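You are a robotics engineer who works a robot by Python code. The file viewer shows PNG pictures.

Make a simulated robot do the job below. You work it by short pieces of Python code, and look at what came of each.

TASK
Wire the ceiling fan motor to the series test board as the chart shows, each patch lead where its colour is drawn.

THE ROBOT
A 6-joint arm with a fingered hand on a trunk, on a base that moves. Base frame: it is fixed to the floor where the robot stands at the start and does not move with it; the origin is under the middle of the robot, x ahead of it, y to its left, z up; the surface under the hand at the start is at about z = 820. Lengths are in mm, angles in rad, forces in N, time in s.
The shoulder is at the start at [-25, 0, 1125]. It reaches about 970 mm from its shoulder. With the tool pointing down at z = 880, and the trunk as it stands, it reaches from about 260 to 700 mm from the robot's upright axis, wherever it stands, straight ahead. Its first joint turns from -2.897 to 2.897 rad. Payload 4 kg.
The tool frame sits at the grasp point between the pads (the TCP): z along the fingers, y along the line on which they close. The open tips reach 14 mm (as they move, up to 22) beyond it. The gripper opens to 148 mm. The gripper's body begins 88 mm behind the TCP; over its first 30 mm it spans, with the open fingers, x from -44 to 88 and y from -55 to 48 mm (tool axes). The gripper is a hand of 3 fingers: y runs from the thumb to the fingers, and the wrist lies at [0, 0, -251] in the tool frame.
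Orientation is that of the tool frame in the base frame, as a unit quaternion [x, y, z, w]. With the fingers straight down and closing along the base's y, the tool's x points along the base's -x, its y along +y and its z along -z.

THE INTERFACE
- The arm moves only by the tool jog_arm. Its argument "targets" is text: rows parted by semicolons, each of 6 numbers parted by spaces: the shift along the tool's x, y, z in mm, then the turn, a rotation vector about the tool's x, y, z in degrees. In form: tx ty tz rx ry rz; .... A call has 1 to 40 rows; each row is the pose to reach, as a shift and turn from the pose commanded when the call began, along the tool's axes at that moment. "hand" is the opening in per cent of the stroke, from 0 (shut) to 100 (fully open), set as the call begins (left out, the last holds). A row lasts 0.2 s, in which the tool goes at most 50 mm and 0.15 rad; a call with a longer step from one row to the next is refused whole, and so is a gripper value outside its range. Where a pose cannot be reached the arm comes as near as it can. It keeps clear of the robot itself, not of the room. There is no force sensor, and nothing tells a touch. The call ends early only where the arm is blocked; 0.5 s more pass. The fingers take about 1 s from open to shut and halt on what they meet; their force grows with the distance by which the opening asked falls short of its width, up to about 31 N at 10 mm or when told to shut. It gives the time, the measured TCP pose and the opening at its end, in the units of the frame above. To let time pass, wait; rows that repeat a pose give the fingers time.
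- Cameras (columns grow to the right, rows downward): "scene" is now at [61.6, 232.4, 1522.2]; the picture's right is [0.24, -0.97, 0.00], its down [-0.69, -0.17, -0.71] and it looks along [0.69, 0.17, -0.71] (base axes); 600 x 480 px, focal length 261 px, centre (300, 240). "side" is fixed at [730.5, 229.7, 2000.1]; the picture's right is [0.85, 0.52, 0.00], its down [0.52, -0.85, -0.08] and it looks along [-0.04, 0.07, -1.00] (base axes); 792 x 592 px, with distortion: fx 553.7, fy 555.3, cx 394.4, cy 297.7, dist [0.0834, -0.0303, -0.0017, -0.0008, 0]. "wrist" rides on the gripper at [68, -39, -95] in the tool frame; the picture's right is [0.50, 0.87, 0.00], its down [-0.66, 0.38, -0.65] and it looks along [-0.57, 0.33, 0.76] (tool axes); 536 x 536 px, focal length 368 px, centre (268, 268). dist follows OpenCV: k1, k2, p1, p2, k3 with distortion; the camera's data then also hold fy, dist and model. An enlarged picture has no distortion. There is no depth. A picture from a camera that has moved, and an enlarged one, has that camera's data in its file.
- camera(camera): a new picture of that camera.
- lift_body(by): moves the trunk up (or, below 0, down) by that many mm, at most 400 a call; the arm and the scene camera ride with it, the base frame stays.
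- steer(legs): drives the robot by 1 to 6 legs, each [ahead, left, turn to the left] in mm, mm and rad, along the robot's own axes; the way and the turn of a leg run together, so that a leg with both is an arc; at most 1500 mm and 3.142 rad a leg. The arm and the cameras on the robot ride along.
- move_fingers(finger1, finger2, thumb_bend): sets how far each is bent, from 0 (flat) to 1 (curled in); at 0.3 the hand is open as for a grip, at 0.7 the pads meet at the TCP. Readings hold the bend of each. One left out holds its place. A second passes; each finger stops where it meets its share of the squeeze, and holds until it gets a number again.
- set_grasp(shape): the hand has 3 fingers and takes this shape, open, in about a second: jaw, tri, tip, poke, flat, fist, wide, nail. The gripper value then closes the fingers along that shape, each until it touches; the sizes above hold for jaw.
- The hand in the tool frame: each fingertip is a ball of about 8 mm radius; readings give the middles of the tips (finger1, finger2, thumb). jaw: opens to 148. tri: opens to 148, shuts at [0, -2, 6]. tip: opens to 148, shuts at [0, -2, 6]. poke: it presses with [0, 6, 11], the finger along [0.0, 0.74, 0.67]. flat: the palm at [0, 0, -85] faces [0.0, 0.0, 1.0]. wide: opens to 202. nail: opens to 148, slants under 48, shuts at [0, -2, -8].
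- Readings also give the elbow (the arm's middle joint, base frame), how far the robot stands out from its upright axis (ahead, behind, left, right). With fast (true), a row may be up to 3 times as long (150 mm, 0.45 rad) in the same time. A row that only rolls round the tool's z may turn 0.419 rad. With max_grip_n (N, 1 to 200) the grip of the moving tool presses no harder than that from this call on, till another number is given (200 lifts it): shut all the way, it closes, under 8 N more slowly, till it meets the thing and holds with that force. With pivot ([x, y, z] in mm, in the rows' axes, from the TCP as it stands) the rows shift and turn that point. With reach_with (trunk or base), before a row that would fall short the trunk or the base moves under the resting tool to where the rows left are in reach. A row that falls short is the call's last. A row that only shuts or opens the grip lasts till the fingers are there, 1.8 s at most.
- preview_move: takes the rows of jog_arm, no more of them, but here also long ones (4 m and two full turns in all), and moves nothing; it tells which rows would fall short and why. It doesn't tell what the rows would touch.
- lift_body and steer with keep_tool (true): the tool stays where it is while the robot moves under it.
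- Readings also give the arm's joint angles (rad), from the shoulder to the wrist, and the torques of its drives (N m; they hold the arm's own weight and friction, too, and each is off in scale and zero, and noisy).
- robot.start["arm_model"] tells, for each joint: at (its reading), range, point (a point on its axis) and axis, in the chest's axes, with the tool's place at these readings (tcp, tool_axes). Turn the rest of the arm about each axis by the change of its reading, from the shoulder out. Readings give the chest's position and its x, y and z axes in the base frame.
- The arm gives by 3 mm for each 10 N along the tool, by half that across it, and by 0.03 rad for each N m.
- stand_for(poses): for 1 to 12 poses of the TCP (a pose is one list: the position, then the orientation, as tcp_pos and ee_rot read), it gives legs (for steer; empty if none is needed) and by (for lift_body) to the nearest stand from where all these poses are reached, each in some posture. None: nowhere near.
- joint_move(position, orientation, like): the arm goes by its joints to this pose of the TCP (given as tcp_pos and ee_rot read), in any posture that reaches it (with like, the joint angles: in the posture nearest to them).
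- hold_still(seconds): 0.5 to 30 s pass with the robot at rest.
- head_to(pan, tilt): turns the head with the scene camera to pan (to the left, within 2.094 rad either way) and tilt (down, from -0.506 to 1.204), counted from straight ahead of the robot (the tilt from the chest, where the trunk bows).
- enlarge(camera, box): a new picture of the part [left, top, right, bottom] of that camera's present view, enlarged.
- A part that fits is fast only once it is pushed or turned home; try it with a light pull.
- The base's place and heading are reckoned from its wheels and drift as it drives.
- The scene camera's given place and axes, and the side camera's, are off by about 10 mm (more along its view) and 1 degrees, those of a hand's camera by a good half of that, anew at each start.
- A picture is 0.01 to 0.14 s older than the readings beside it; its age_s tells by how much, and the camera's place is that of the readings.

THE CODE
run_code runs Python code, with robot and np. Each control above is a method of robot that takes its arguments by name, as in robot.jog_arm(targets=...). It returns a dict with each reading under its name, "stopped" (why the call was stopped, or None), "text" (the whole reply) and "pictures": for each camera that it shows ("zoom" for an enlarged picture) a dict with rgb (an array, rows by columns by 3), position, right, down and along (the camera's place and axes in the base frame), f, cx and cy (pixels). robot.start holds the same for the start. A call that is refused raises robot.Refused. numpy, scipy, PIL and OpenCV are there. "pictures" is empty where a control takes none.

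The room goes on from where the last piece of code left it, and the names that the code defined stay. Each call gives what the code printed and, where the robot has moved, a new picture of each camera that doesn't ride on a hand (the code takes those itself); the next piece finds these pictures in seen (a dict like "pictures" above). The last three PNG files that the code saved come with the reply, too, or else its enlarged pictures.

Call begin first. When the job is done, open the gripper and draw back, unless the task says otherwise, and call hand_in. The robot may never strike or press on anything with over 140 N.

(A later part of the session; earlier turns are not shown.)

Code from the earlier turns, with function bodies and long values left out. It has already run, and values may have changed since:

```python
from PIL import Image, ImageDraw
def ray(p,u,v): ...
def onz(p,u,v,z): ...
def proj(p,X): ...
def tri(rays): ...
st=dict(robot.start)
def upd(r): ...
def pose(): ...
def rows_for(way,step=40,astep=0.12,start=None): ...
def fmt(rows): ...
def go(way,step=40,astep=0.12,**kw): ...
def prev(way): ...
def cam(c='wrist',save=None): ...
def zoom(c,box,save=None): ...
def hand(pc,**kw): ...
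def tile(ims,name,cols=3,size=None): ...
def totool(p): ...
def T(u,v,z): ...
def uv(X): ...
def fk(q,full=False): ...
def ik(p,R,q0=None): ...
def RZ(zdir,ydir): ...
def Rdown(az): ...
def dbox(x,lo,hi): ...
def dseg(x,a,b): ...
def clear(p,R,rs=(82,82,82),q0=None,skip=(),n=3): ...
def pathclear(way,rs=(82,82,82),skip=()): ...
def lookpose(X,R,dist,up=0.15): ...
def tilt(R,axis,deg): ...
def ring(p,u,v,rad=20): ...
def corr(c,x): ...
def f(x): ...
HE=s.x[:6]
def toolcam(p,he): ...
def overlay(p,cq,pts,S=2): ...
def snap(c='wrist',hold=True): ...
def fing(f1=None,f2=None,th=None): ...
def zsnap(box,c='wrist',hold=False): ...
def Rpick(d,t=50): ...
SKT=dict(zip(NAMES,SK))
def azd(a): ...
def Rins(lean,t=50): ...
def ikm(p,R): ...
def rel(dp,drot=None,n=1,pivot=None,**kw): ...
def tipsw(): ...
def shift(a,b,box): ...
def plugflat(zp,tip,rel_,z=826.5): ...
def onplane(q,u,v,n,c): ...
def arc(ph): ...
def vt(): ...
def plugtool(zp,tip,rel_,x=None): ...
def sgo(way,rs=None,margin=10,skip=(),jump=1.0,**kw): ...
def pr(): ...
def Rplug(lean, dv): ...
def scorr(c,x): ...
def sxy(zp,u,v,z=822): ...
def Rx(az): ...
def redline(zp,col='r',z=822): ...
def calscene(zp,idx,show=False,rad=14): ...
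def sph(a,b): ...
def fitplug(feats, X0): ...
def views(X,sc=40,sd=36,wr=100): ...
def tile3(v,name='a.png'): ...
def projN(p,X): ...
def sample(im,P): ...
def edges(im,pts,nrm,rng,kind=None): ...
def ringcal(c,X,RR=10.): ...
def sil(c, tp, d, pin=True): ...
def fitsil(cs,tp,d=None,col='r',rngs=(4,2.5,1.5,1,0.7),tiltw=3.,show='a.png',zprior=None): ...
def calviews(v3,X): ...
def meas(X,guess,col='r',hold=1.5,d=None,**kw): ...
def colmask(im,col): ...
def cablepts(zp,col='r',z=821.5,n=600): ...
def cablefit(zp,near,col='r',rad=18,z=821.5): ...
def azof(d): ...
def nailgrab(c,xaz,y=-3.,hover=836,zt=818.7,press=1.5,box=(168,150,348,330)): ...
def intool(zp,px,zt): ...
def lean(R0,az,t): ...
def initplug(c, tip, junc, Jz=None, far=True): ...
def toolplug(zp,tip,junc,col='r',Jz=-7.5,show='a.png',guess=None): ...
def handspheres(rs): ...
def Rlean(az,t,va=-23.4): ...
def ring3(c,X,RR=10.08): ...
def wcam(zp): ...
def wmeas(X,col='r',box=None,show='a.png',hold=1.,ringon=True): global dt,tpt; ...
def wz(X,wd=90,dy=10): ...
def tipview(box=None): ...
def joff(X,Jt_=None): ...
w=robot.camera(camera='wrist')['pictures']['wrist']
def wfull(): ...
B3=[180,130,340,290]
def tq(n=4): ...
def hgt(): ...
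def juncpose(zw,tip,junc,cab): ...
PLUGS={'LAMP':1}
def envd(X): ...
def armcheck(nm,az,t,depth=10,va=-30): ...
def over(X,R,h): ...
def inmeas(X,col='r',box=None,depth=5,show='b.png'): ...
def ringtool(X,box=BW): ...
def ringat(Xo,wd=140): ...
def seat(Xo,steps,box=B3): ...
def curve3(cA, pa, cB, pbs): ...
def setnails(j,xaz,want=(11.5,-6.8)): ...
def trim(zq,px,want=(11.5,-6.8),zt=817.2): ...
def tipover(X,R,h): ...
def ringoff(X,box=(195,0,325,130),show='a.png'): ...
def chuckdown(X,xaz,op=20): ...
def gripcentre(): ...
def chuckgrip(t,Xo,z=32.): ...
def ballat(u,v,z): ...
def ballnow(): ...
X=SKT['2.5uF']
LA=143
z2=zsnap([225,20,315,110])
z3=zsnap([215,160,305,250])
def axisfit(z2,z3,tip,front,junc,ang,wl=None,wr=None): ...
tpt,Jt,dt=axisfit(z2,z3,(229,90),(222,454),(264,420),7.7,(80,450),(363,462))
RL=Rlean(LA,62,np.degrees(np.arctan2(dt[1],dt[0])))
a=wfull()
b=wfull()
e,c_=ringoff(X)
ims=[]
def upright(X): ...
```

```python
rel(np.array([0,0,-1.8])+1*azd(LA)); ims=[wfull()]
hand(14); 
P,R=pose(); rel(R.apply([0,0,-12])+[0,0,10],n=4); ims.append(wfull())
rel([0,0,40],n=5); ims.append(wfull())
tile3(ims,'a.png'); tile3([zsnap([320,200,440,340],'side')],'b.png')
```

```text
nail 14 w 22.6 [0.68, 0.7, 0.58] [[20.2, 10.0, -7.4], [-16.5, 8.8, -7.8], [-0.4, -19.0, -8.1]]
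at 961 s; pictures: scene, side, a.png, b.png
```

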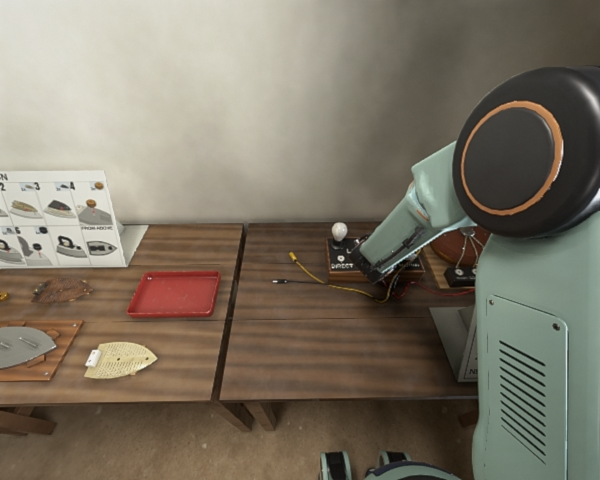

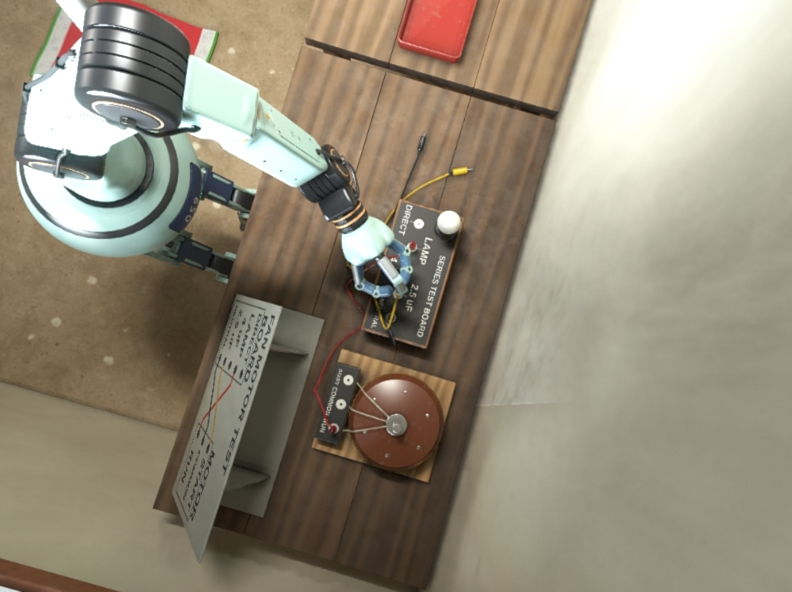

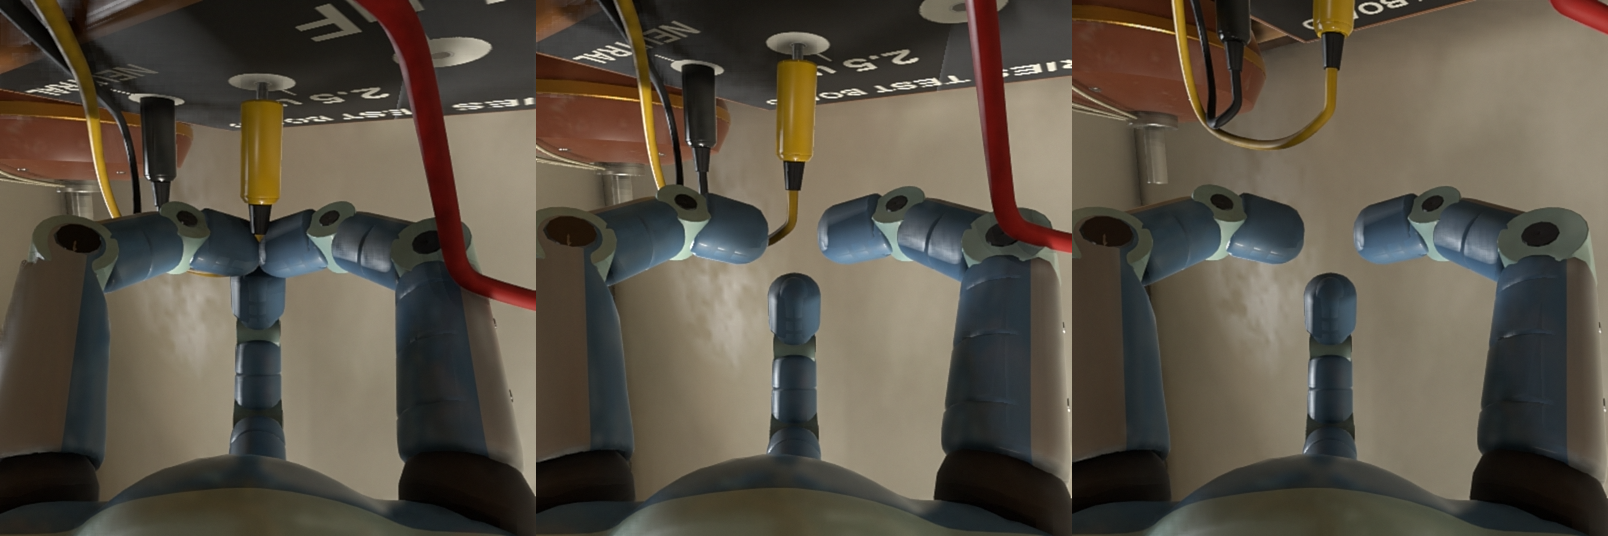

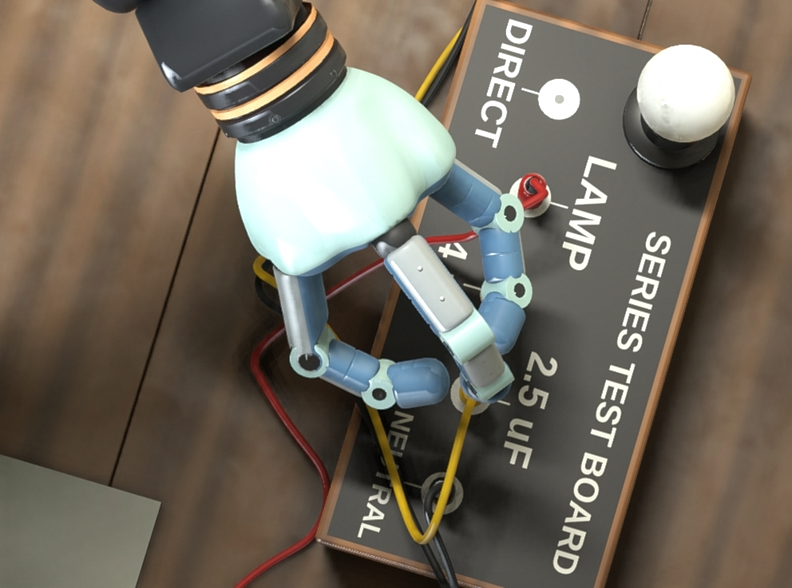

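```python
P,R=pose()
sgo([(P+[0,0,40],R),(X+[0,0,160],Rx(112))],step=20,astep=0.08,margin=5)
upd(robot.set_grasp(shape='tip')); hand(20,max_grip_n=200)
ims=chuckdown(X,112)
rel([0,0,-24],n=5); t,zw=ringtool(X,B3); ims+=[wfull()]; print(st['joint torques']); pr()
tile3(ims,'a.png'); tile3([zw],'b.png')
```

```text
check ((80.6, 'kn', 'plugLAMP'), np.float64(0.0), np.float64(0.66), [0.12, 0.49, 0.0, 1.4, 0.02, 1.12, -0.51])
at [ 703.4  315.9 1041.6] err [1.9 2.  0.7] ang 0.004 w 20.9 q [0.113, 0.487, 0.0, 1.401, 0.014, 1.117, -0.51]
tip 20 w 26.5 [0.68, 0.69, 0.63] [[11.5, 7.1, 3.0], [-11.3, 6.8, 3.5], [0.2, -18.2, 4.2]]
check ((41.7, 'tip', 'plugNEUTRAL'), np.float64(0.0), np.float64(0.11), [0.11, 0.57, 0.0, 1.48, 0.02, 0.97, -0.51])
at [700.7 313.4 971.5] err [-0.8 -0.5  0.6] ang 0.006 w 28.9 q [0.113, 0.569, 0.0, 1.475, 0.014, 0.967, -0.506]
ring off [-2.8  0.6  3.2] n 55 med 0.001
ring in tool [ 1.8 -1.1 87.3]
ring off [-1.6  1.   1.2] n 55 med 0.007
ring in tool [ 0.6  0.2 35.8]
[0.43, -21.76, -0.33, -6.05, -0.14, -0.04, -0.08]
[757.1 123.5 917.9] [[18.6, 10.7, 6.3], [-19.2, 11.0, 5.8], [-0.5, -22.5, 6.2]] [911.5 912.2 911.7] 28.9
at 973 s; pictures: scene, side, a.png, b.png
```

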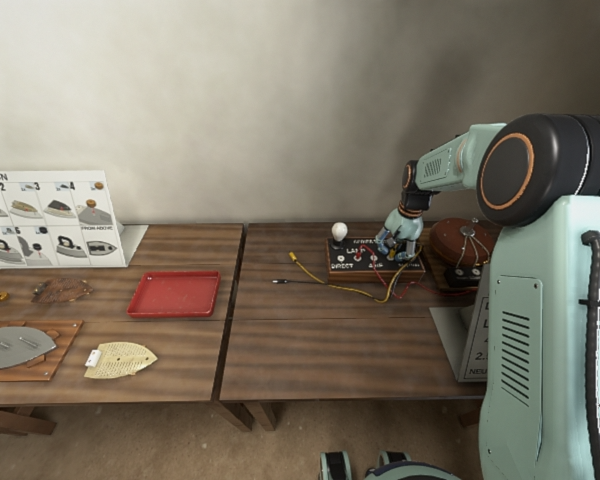

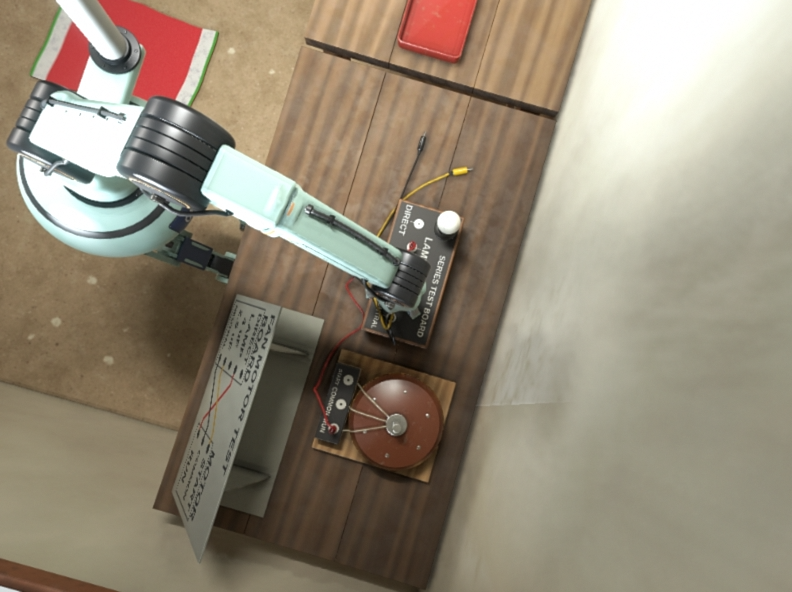

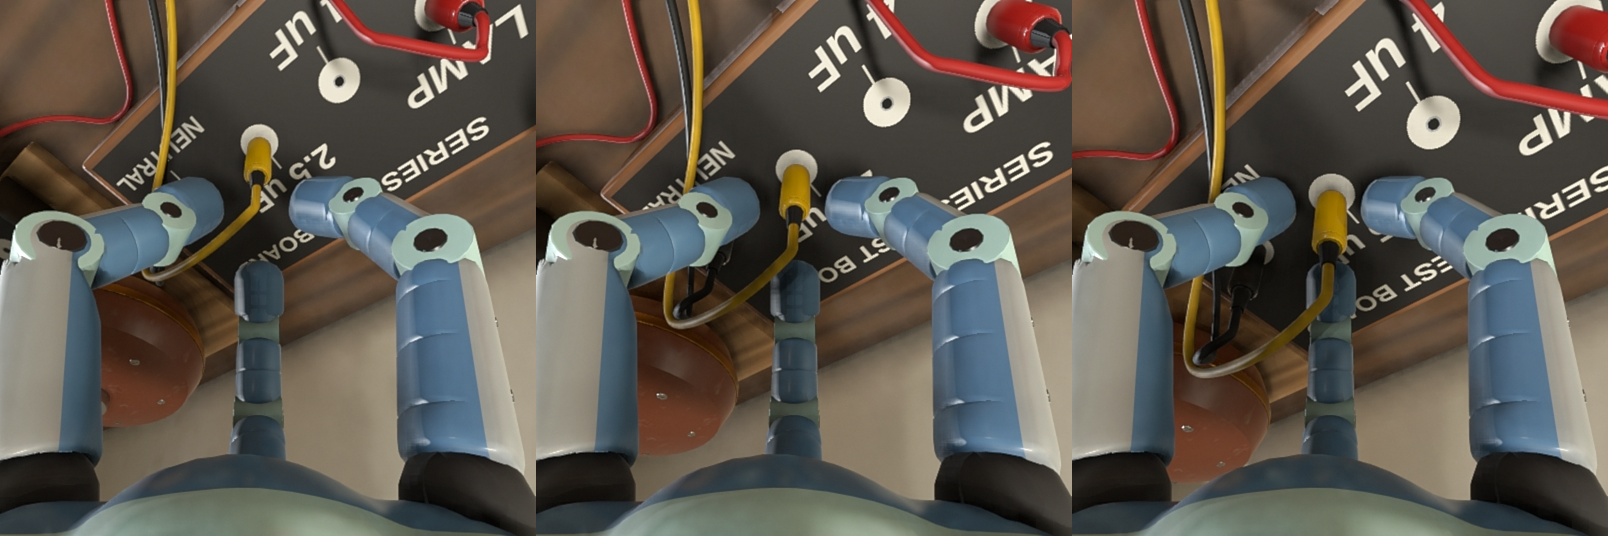

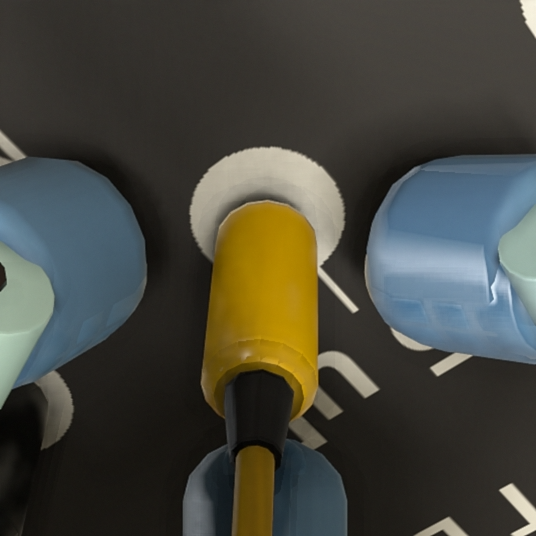

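```python
off=chuckgrip(t,SKT['4uF'])
ims=seat(SKT['4uF'],[-2.5,-2.5,-2.5,-2,-2,-2])
tile(ims,'a.png',3,size=400)
```

```text
free [ 0.1 -0.1 31.8] [0.46, -22.0, 0.13, -6.18]
tip 0 w 9.9 [0.69, 0.68, 0.67] [[9.1, 4.9, 4.8], [-9.6, 5.6, 6.0], [-0.7, -12.6, 5.1]]
own ring [-0.1  0.4 32.2] grip centre [-0.5 -1.2] [0.26, -22.84, 0.75, -6.47]
own ring [-0.5 -0.8 32.3] grip centre [-0.5 -1.2] [0.29, -23.31, -0.34, -7.63]
-2.5 [45.5 17.5 31.2] [0.84, -20.36, -0.43, -5.39]
-2.5 [45.7 17.6 29.9] [-0.07, -18.89, -0.25, -4.51]
-2.5 [45.8 17.6 28.8] [-0.06, -17.58, 0.2, -3.72]
-2 [45.8 17.6 26.3] [0.37, -16.87, -0.02, -3.8]
-2 [45.7 17.7 24.5] [0.2, -17.02, -0.32, -4.18]
-2 [45.7 17.8 23.7] [0.06, -15.7, -0.04, -3.55]
at 984 s; pictures: scene, side, a.png
```

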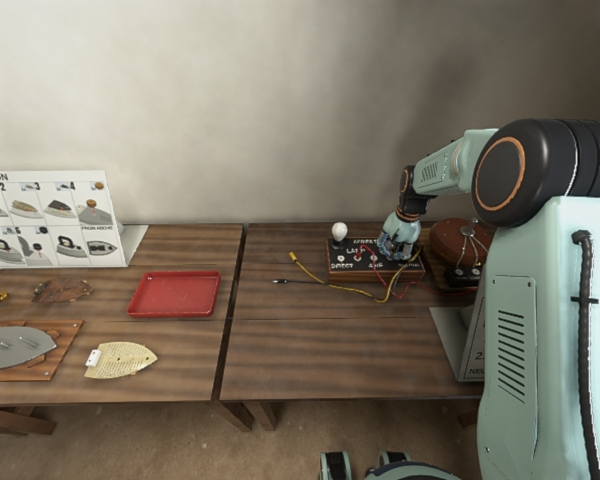

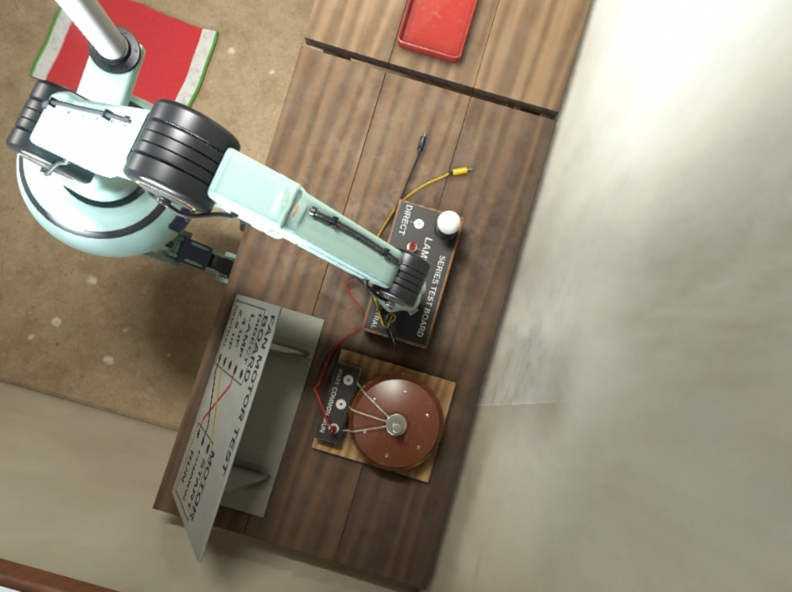

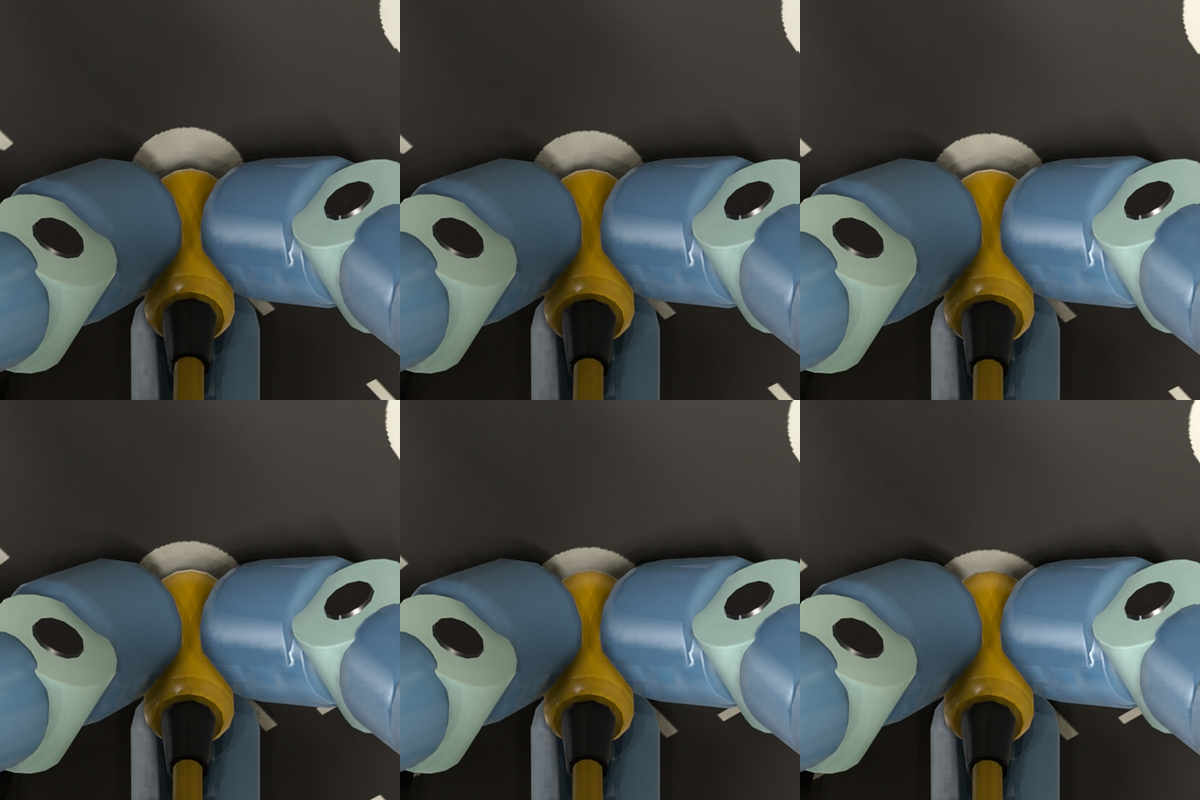

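```python
ims=seat(SKT['4uF'],[-2,5,3,2,-5,-2,5])
hand(20); a=zsnap(B3,hold=True)
rel([0,0,80],n=8); b=wfull()
PLUGS['2.5uF']=1
P,R=pose(); sgo([(P+[0,0,60],R),(T(640,260,1040),Rx(120))],step=25)
upd(robot.set_grasp(shape='nail')); c_=wfull(); hand(15)
sgo([(T(620,480,1040),Rx(80))],step=25)
tile3([a,b,c_],'a.png'); z1=zsnap([330,120,480,300],'side'); z2=zsnap([265,230,435,315],'scene'); tile3([z1,z2],'b.png')
```

```text
-2 [45.7 17.8 23.4] [0.23, -12.67, -0.13, -2.21]
5 [45.6 18.  24. ] [-0.22, -18.37, -0.17, -4.56]
3 [45.6 17.7 24.7] [1.09, -22.64, -0.06, -5.85]
2 [45.8 17.2 25.5] [0.44, -26.79, -0.39, -8.63]
-5 [45.9 17.2 24.7] [0.36, -19.94, 0.19, -5.77]
-2 [45.8 17.5 24.4] [0.56, -17.49, 0.24, -3.63]
5 [45.6 17.7 25.4] [0.61, -23.23, 0.03, -5.7]
tip 20 w 31.8 [0.62, 0.62, 0.61] [[19.8, 11.6, 6.0], [-21.0, 11.1, 5.7], [0.1, -23.4, 5.4]]
check ((98.8, 'tip', 'plug2.5uF'), np.float64(0.0), np.float64(0.15), [-0.17, 0.2, 0.0, 1.87, -0.03, 0.93, -0.34])
at [ 553.1  414.1 1040.3] err [ 1.5 -1.7  0.3] ang 0.004 w 31.8 q [-0.166, 0.202, 0.0, 1.878, -0.03, 0.929, -0.342]
nail 15 w 21.4 [0.72, 0.72, 0.57] [[13.2, 8.0, -10.5], [-13.3, 8.9, -10.0], [-0.2, -17.9, -9.0]]
check ((149.3, 'mid', 'bulb'), np.float64(0.0), np.float64(0.25), [-0.62, 0.37, 0.0, 1.64, -0.09, 1.02, 0.84])
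at [ 475.2  624.4 1038. ] err [-0.6  1.1 -2. ] ang 0.003 w 22.5 q [-0.625, 0.377, 0.0, 1.639, -0.091, 1.021, 0.843]
at 1006 s; pictures: scene, side, a.png, b.png
```

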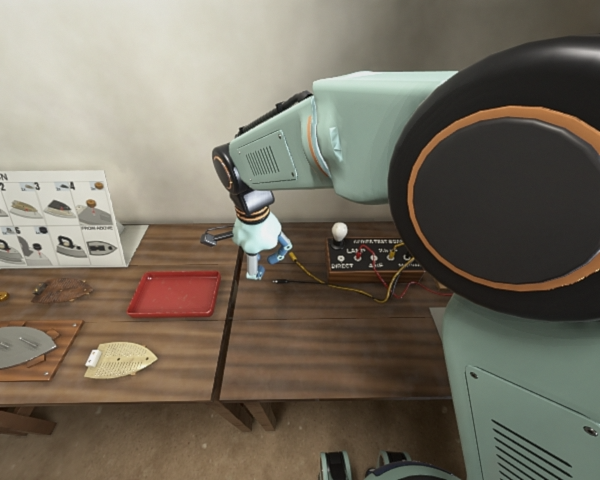

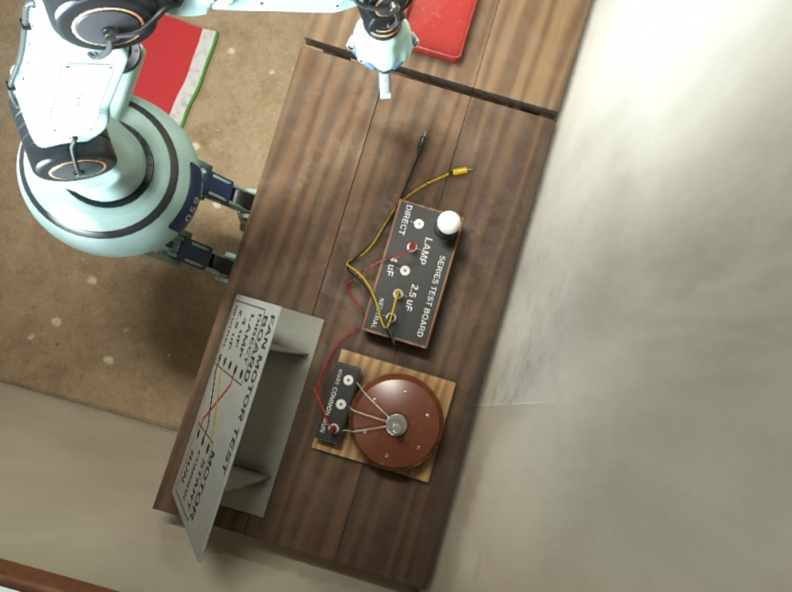

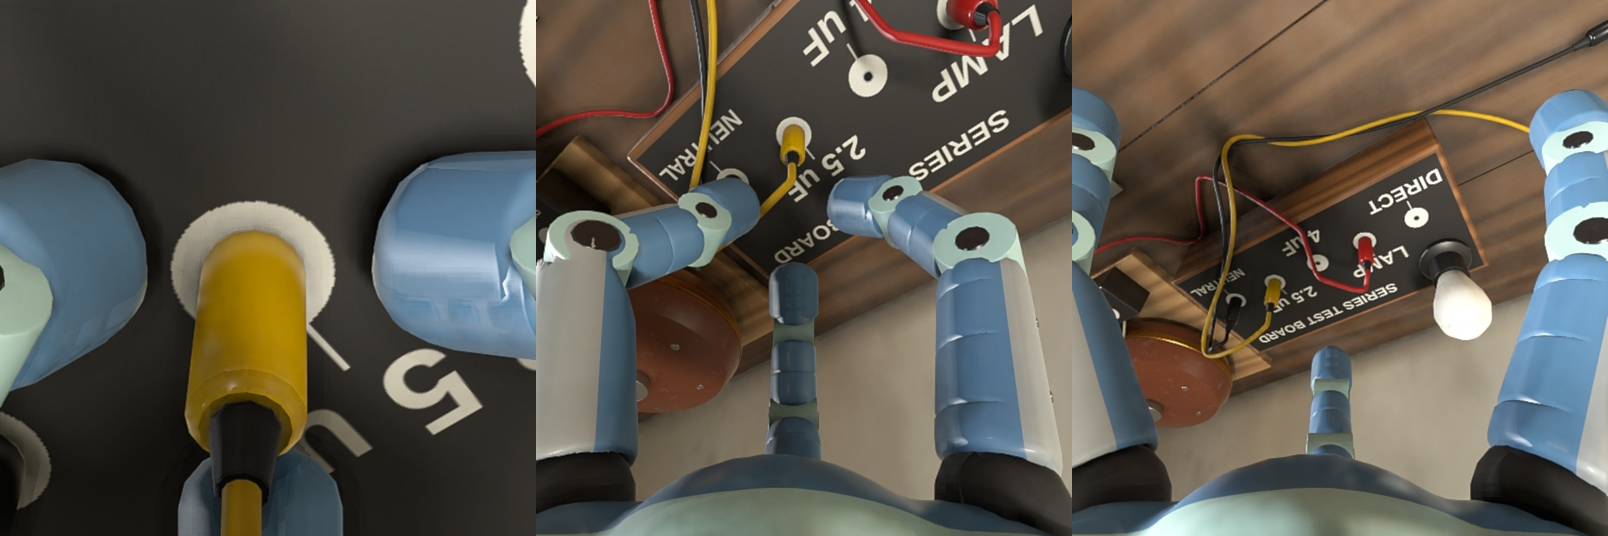

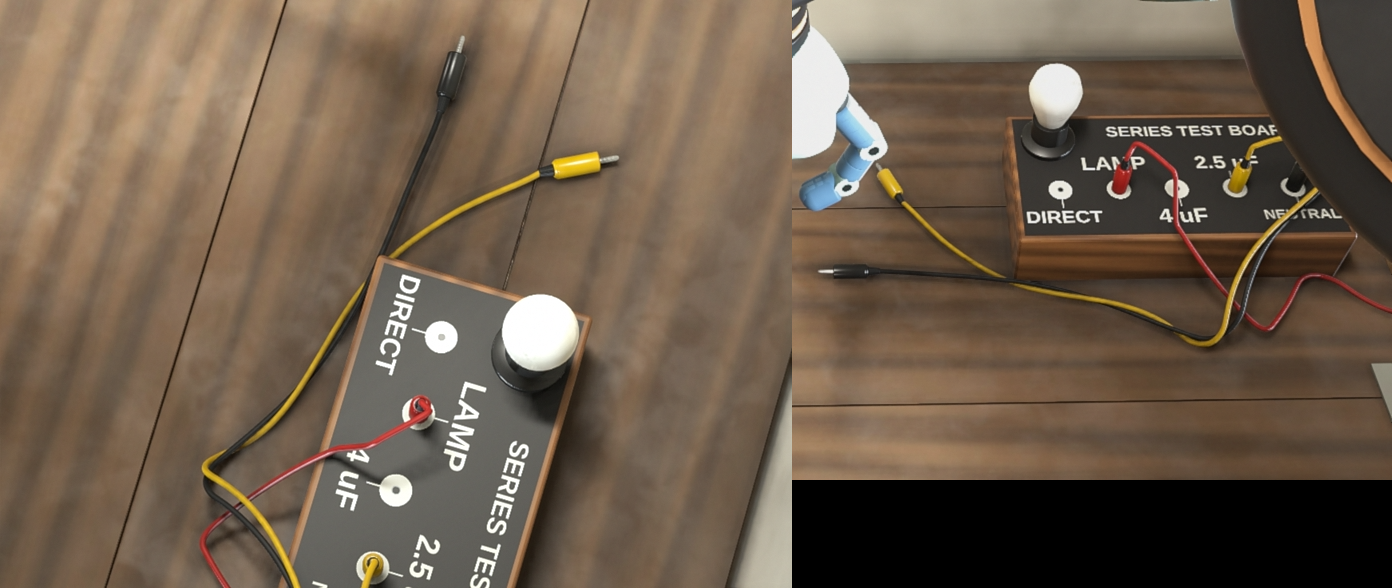

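```python
import inspect
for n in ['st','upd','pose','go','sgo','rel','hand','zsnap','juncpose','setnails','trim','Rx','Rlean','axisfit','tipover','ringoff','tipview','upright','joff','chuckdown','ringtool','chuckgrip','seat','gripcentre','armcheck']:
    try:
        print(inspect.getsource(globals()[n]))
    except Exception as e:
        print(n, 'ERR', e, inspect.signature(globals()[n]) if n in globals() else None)
```

```text
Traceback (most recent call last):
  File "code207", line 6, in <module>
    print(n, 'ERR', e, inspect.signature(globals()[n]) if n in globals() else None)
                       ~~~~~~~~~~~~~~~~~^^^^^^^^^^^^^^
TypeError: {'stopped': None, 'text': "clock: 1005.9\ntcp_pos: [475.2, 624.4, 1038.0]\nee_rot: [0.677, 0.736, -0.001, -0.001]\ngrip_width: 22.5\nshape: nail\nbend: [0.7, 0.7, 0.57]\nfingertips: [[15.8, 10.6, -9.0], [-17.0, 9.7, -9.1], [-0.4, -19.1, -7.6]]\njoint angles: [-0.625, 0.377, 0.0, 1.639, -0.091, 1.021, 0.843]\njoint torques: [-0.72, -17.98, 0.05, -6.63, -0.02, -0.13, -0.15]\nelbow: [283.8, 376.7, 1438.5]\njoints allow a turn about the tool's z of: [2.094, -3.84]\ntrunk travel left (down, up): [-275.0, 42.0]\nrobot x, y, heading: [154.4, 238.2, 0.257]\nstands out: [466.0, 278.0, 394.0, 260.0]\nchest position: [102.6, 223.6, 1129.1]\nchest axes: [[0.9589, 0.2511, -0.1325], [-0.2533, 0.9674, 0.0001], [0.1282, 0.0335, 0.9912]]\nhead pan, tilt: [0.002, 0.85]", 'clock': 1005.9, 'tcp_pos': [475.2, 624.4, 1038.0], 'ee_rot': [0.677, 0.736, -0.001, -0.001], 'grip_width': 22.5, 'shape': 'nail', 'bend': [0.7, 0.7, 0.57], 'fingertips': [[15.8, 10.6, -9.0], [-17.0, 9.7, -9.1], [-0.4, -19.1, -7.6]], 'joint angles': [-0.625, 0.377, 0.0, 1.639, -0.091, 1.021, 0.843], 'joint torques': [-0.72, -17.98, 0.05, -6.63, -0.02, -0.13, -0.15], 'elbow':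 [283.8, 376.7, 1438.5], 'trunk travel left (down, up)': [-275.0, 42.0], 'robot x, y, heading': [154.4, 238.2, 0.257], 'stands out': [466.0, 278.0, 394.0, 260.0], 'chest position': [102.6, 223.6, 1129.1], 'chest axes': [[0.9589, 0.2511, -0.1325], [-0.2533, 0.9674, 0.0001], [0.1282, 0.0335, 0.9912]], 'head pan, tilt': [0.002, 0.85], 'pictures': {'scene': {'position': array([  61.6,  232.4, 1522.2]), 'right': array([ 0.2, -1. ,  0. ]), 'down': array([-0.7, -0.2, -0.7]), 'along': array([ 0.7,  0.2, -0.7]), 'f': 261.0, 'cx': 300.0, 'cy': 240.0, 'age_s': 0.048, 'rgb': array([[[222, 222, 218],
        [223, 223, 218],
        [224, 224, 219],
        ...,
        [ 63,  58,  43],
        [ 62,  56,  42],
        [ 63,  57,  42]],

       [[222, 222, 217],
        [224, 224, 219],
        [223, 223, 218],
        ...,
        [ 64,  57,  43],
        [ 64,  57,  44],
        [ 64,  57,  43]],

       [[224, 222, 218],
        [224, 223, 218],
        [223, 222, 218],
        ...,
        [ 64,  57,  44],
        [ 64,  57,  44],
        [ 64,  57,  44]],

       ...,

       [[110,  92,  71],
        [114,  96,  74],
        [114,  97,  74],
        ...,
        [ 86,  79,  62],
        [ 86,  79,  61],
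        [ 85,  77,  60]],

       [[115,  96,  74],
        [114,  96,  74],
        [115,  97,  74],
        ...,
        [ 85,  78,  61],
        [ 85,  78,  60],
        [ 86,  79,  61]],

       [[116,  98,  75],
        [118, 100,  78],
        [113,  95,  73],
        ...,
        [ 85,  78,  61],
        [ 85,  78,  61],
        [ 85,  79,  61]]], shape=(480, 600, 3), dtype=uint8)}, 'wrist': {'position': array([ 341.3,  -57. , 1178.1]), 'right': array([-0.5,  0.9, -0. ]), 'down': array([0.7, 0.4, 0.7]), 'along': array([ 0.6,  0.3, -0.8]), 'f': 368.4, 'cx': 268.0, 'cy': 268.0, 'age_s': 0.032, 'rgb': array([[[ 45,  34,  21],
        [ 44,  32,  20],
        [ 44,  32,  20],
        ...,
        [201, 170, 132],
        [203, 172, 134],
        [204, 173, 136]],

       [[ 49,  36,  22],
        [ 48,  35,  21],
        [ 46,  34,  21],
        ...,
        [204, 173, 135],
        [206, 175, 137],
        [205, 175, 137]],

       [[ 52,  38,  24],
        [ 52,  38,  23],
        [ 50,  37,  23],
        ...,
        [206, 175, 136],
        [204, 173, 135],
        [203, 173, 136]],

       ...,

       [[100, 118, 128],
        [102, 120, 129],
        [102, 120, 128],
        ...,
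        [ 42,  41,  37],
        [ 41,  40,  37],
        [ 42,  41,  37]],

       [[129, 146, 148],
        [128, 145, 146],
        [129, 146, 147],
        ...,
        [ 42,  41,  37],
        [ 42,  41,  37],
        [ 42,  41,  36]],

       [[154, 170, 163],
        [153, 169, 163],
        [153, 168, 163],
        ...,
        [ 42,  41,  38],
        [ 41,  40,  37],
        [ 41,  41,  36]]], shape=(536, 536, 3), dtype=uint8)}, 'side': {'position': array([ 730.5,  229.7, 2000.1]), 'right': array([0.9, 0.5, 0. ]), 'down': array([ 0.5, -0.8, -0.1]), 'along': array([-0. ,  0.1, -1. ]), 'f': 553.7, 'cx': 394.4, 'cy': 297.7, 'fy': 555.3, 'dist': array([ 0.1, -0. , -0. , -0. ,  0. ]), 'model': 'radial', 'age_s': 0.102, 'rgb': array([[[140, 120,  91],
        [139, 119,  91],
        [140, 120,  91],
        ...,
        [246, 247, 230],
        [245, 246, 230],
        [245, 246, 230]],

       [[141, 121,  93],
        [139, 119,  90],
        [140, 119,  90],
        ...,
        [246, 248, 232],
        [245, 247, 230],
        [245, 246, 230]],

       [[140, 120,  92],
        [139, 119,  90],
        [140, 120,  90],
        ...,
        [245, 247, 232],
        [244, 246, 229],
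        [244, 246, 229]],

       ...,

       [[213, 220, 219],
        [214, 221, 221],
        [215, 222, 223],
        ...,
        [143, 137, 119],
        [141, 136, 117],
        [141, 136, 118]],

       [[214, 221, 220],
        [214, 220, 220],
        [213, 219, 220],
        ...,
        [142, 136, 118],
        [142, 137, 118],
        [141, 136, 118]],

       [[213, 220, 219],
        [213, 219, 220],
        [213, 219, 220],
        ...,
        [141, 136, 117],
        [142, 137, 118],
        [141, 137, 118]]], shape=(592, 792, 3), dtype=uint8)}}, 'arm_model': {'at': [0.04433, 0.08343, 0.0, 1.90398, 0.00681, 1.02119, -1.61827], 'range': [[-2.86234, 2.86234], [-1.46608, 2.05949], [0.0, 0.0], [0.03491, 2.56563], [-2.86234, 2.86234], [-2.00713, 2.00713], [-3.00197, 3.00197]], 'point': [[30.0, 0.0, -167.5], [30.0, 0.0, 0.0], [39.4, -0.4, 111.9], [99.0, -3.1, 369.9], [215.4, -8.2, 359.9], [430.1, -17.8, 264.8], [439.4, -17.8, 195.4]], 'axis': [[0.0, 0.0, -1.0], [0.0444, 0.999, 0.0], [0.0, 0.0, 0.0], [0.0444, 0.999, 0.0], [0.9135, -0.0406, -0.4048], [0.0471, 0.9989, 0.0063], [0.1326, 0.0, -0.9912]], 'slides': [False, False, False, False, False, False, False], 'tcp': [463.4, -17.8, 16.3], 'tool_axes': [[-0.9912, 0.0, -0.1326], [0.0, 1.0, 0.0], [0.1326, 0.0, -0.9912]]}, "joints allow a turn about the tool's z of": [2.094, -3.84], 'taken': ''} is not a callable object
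at 1006 s; pictures: none, as the robot has not moved
```

```python
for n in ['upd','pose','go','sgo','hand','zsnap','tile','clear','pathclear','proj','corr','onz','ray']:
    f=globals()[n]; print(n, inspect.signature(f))
print(type(st)); pr()
z1=zsnap([230,130,530,430],cam='side')
w=wfull()
z2=zsnap([100,120,400,360],cam='scene')
tile3([z1,z2],'a.png')
Image.fromarray(w['rgb']).save('b.png')
print(type(w), w.keys())
```

```text
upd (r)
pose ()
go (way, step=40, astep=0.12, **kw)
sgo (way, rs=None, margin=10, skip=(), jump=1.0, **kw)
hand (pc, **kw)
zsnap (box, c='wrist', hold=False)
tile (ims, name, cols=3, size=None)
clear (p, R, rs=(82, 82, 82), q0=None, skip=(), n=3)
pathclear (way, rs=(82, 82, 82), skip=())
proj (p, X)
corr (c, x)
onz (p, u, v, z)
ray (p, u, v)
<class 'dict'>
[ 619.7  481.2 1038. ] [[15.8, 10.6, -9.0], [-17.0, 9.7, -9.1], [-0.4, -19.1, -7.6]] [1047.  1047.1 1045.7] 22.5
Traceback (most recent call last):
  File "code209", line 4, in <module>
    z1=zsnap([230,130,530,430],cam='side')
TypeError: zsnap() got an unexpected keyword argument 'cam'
at 1006 s; pictures: none, as the robot has not moved
```

```python
z1=zsnap([230,130,530,430],'side')
w=wfull()
z2=zsnap([100,120,400,360],'scene')
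tile3([z1,z2],'a.png')
Image.fromarray(w['rgb']).save('b.png')
print(w.keys())
```

```text
dict_keys(['position', 'right', 'down', 'along', 'f', 'cx', 'cy', 'age_s', 'rgb'])
at 1006 s; pictures: a.png, b.png
```

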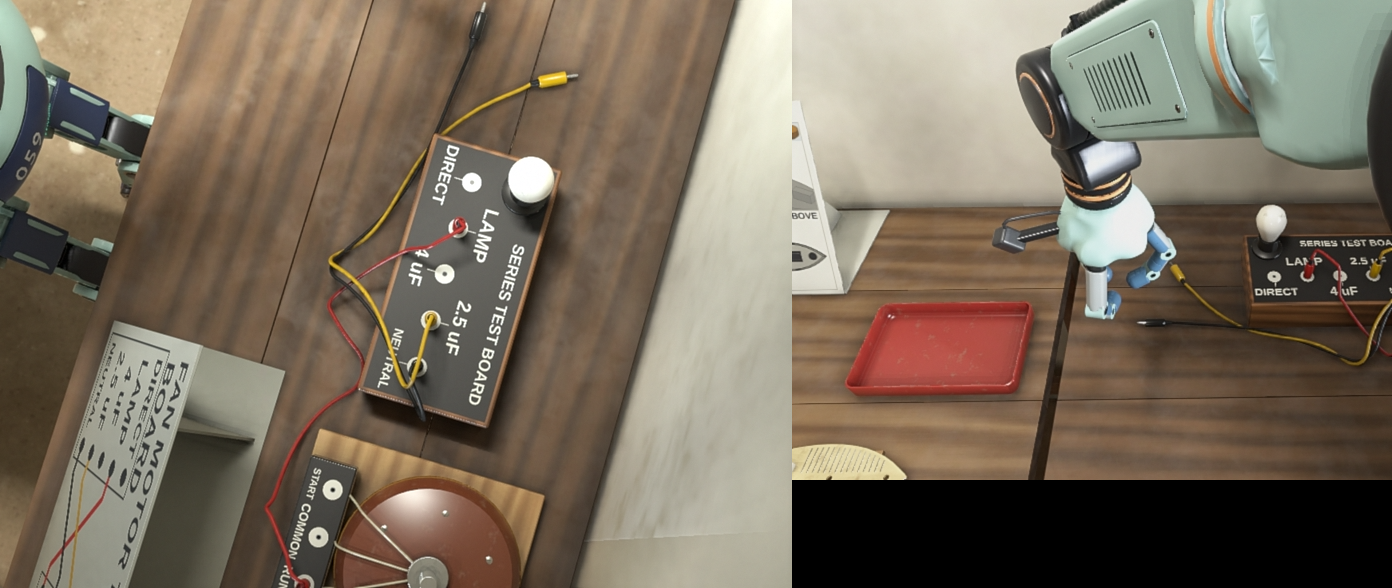

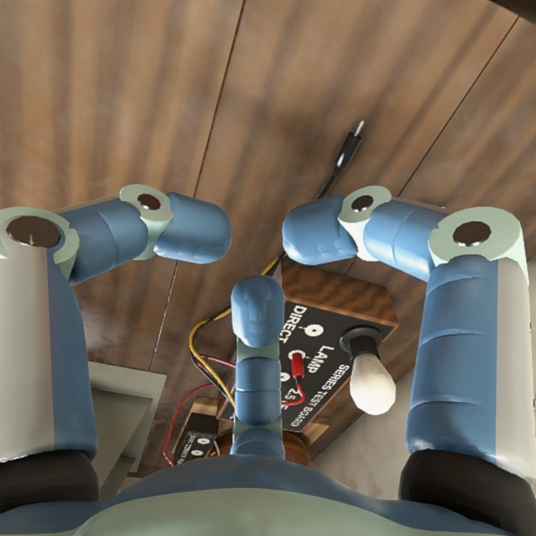

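```python
r=sgo([(T(700,440,960),Rx(77)),(T(712,430,880),Rx(77))])
pr()
zw=zsnap([140,0,400,260],hold=True)
Image.fromarray(zw['rgb']).save('a.png')
print(zw['rgb'].shape)
```

```text
check ((61.0, 'dj', 'table'), np.float64(0.0), np.float64(0.11), [-0.44, 0.72, 0.0, 1.5, -0.08, 0.8, 0.71])
at [576.3 599.7 882.5] err [-1.2  1.1  2.5] ang 0.006 w 22.5 q [-0.436, 0.716, 0.0, 1.511, -0.079, 0.791, 0.71]
[711.1 431.4 882.5] [[15.8, 10.6, -9.0], [-17.3, 8.7, -9.0], [-0.4, -19.1, -7.6]] [891.6 891.5 890. ] 22.5
(536, 536, 3)
at 1008 s; pictures: scene, side, a.png
```

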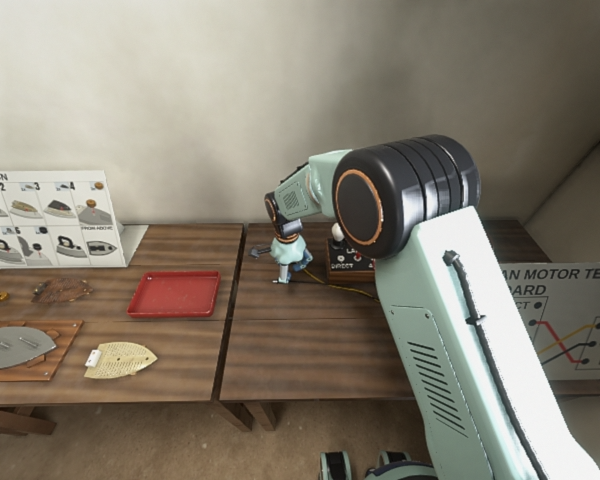

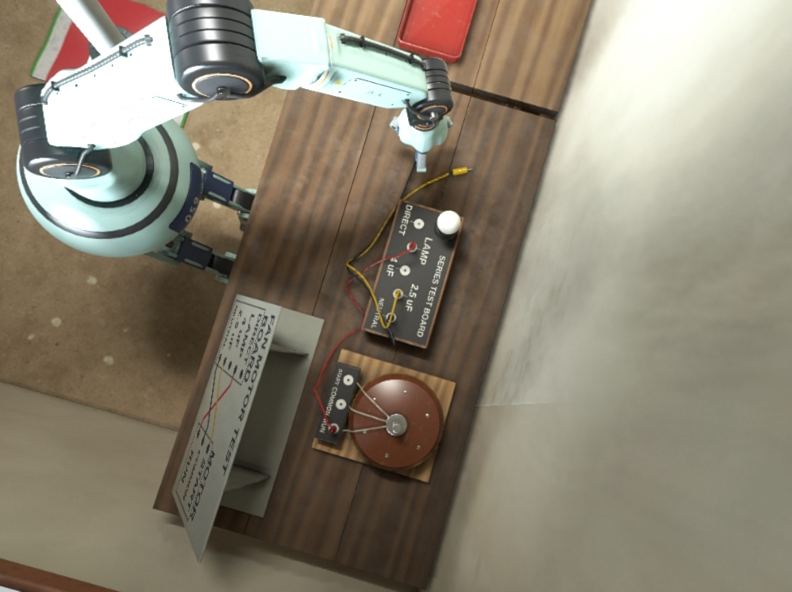

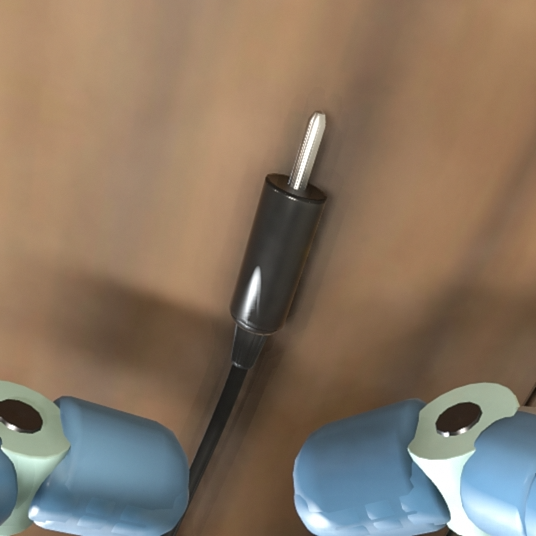

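```python
j,dp,dc=juncpose(zw,(320,112),(240,367),(205,455))
```

```text
tip [712.4 482.7 826. ] junc [712.7 427.8 825.5] len 54.9 plug az 90.3 cable az -92.7 dist 28.4
at 1008 s; pictures: none, as the robot has not moved
```

```python
zq=setnails(j,azof(dp)-10,want=(11,-7.5))
pr()
```

```text
check ((19.0, 'dj', 'table'), np.float64(0.0), np.float64(0.09), [-0.41, 0.8, 0.0, 1.5, -0.08, 0.73, 0.63])
at [588.2 584.4 837.5] err [ 1.  -2.  -0.5] ang 0.003 w 22.5 q [-0.401, 0.798, 0.0, 1.499, -0.075, 0.724, 0.618]
[718.5 413.6 837.7] [[15.8, 10.6, -9.0], [-17.3, 8.7, -9.0], [-0.4, -19.1, -7.6]] [846.7 846.7 845.3] 22.5
at 1010 s; pictures: scene, side, a.png
```

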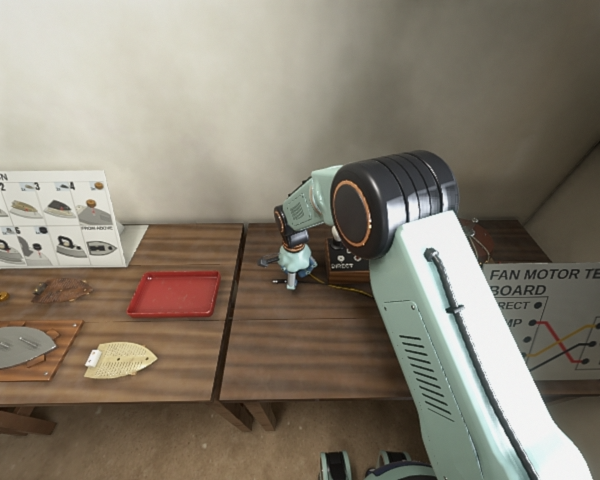

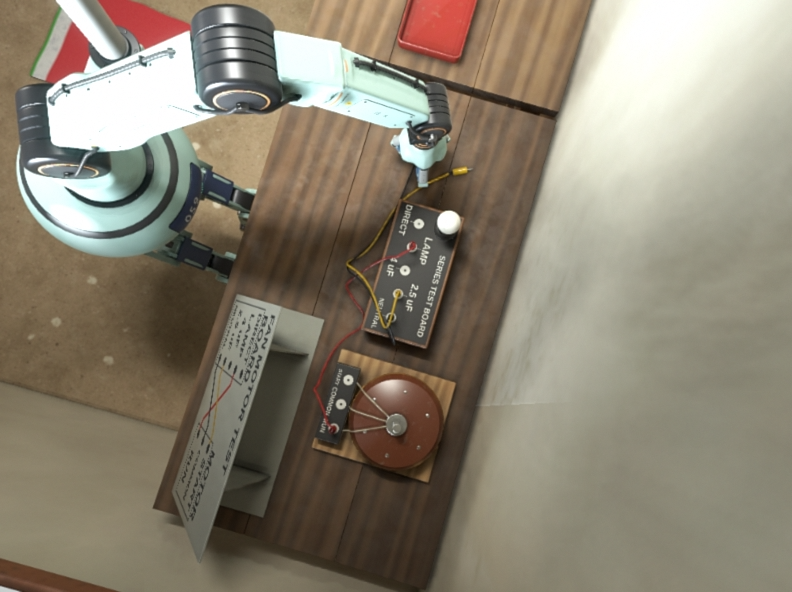

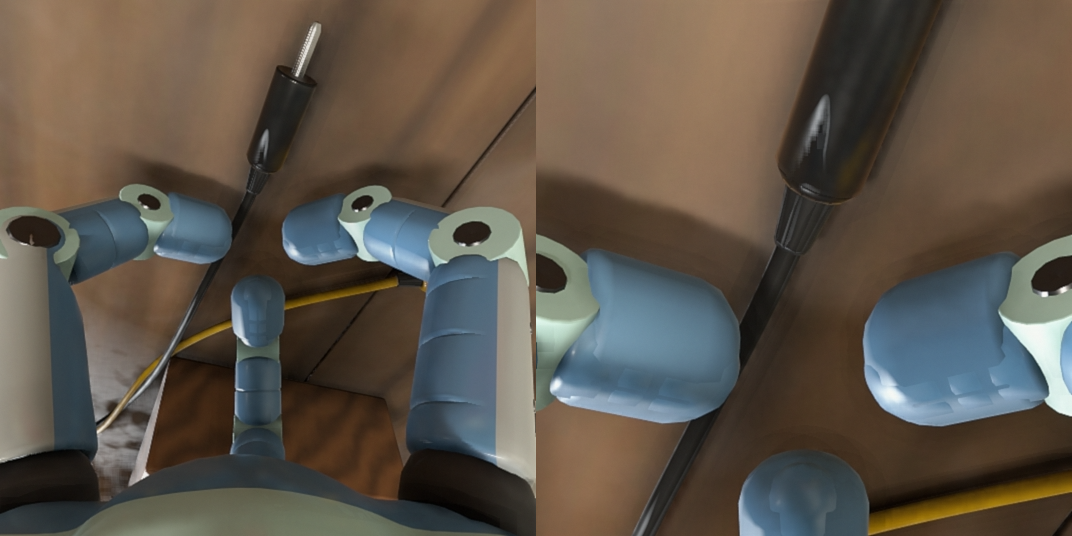

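```python
zq=trim(zq,(253,250),want=(11,-7.3))
```

```text
junction tool [11.7 -9.2 13.1]
[716.9 415.  819.7] [[16.0, 8.2, -8.0], [-16.4, 9.5, -8.6], [0.1, -19.3, -7.7]] [827.7 828.3 827.4] 22.0
at 1012 s; pictures: scene, side, a.png
```

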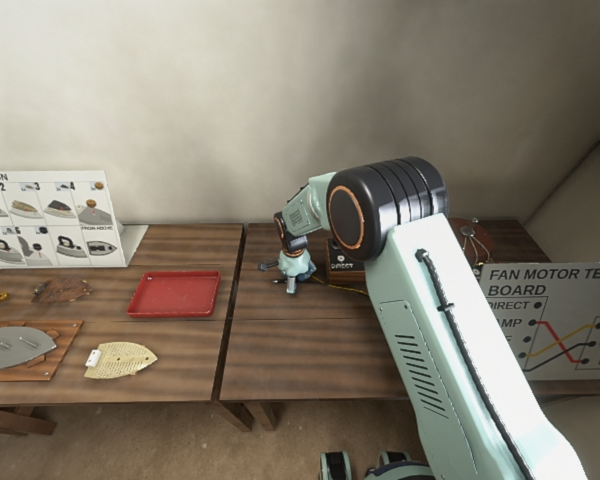

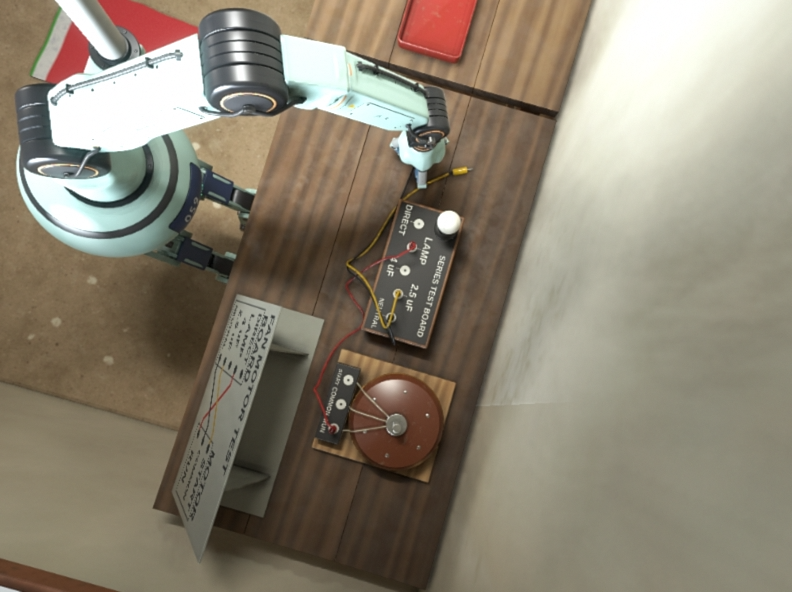

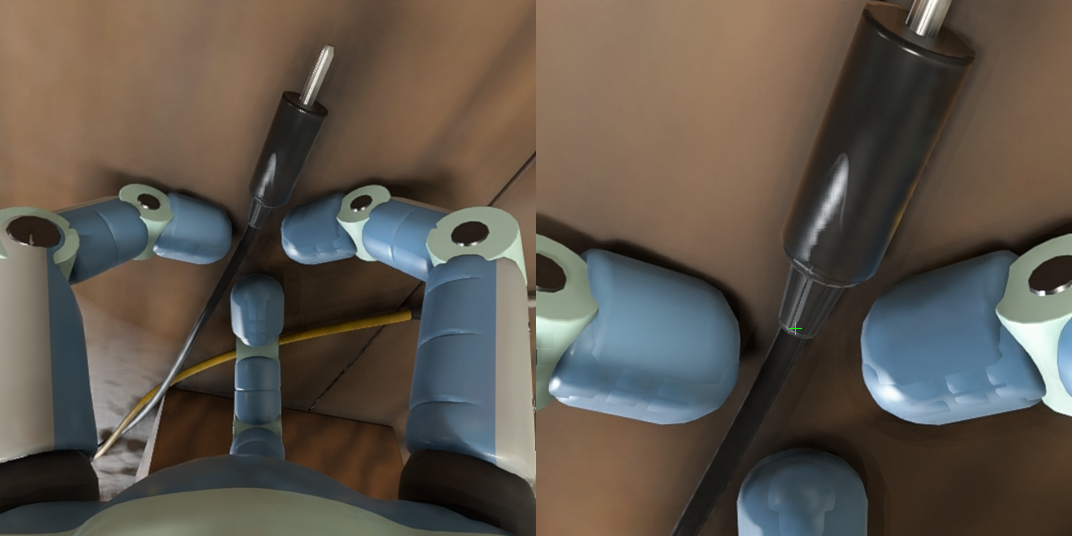

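```python
hand(0,max_grip_n=5)
pr()
za=wfull()
rel([0,0,32],n=4)
rel([0,0,40],n=4)
upd(robot.hold_still(seconds=0.5))
pr()
tile3([za,wfull()],'a.png')
```

```text
nail 0 w 9.7 [0.73, 0.73, 0.61] [[10.0, 6.4, -7.3], [-11.1, 6.6, -8.7], [0.7, -12.3, -9.5]]
[717.  415.1 819.5] [[10.0, 6.4, -7.3], [-11.1, 6.6, -8.7], [0.7, -12.3, -9.5]] [826.8 828.2 829. ] 9.7
[716.7 415.1 889. ] [[7.9, 5.5, -7.2], [-8.7, 4.7, -7.9], [-0.4, -8.6, -7.8]] [896.2 896.9 896.8] 0.2
at 1017 s; pictures: scene, side, a.png
```

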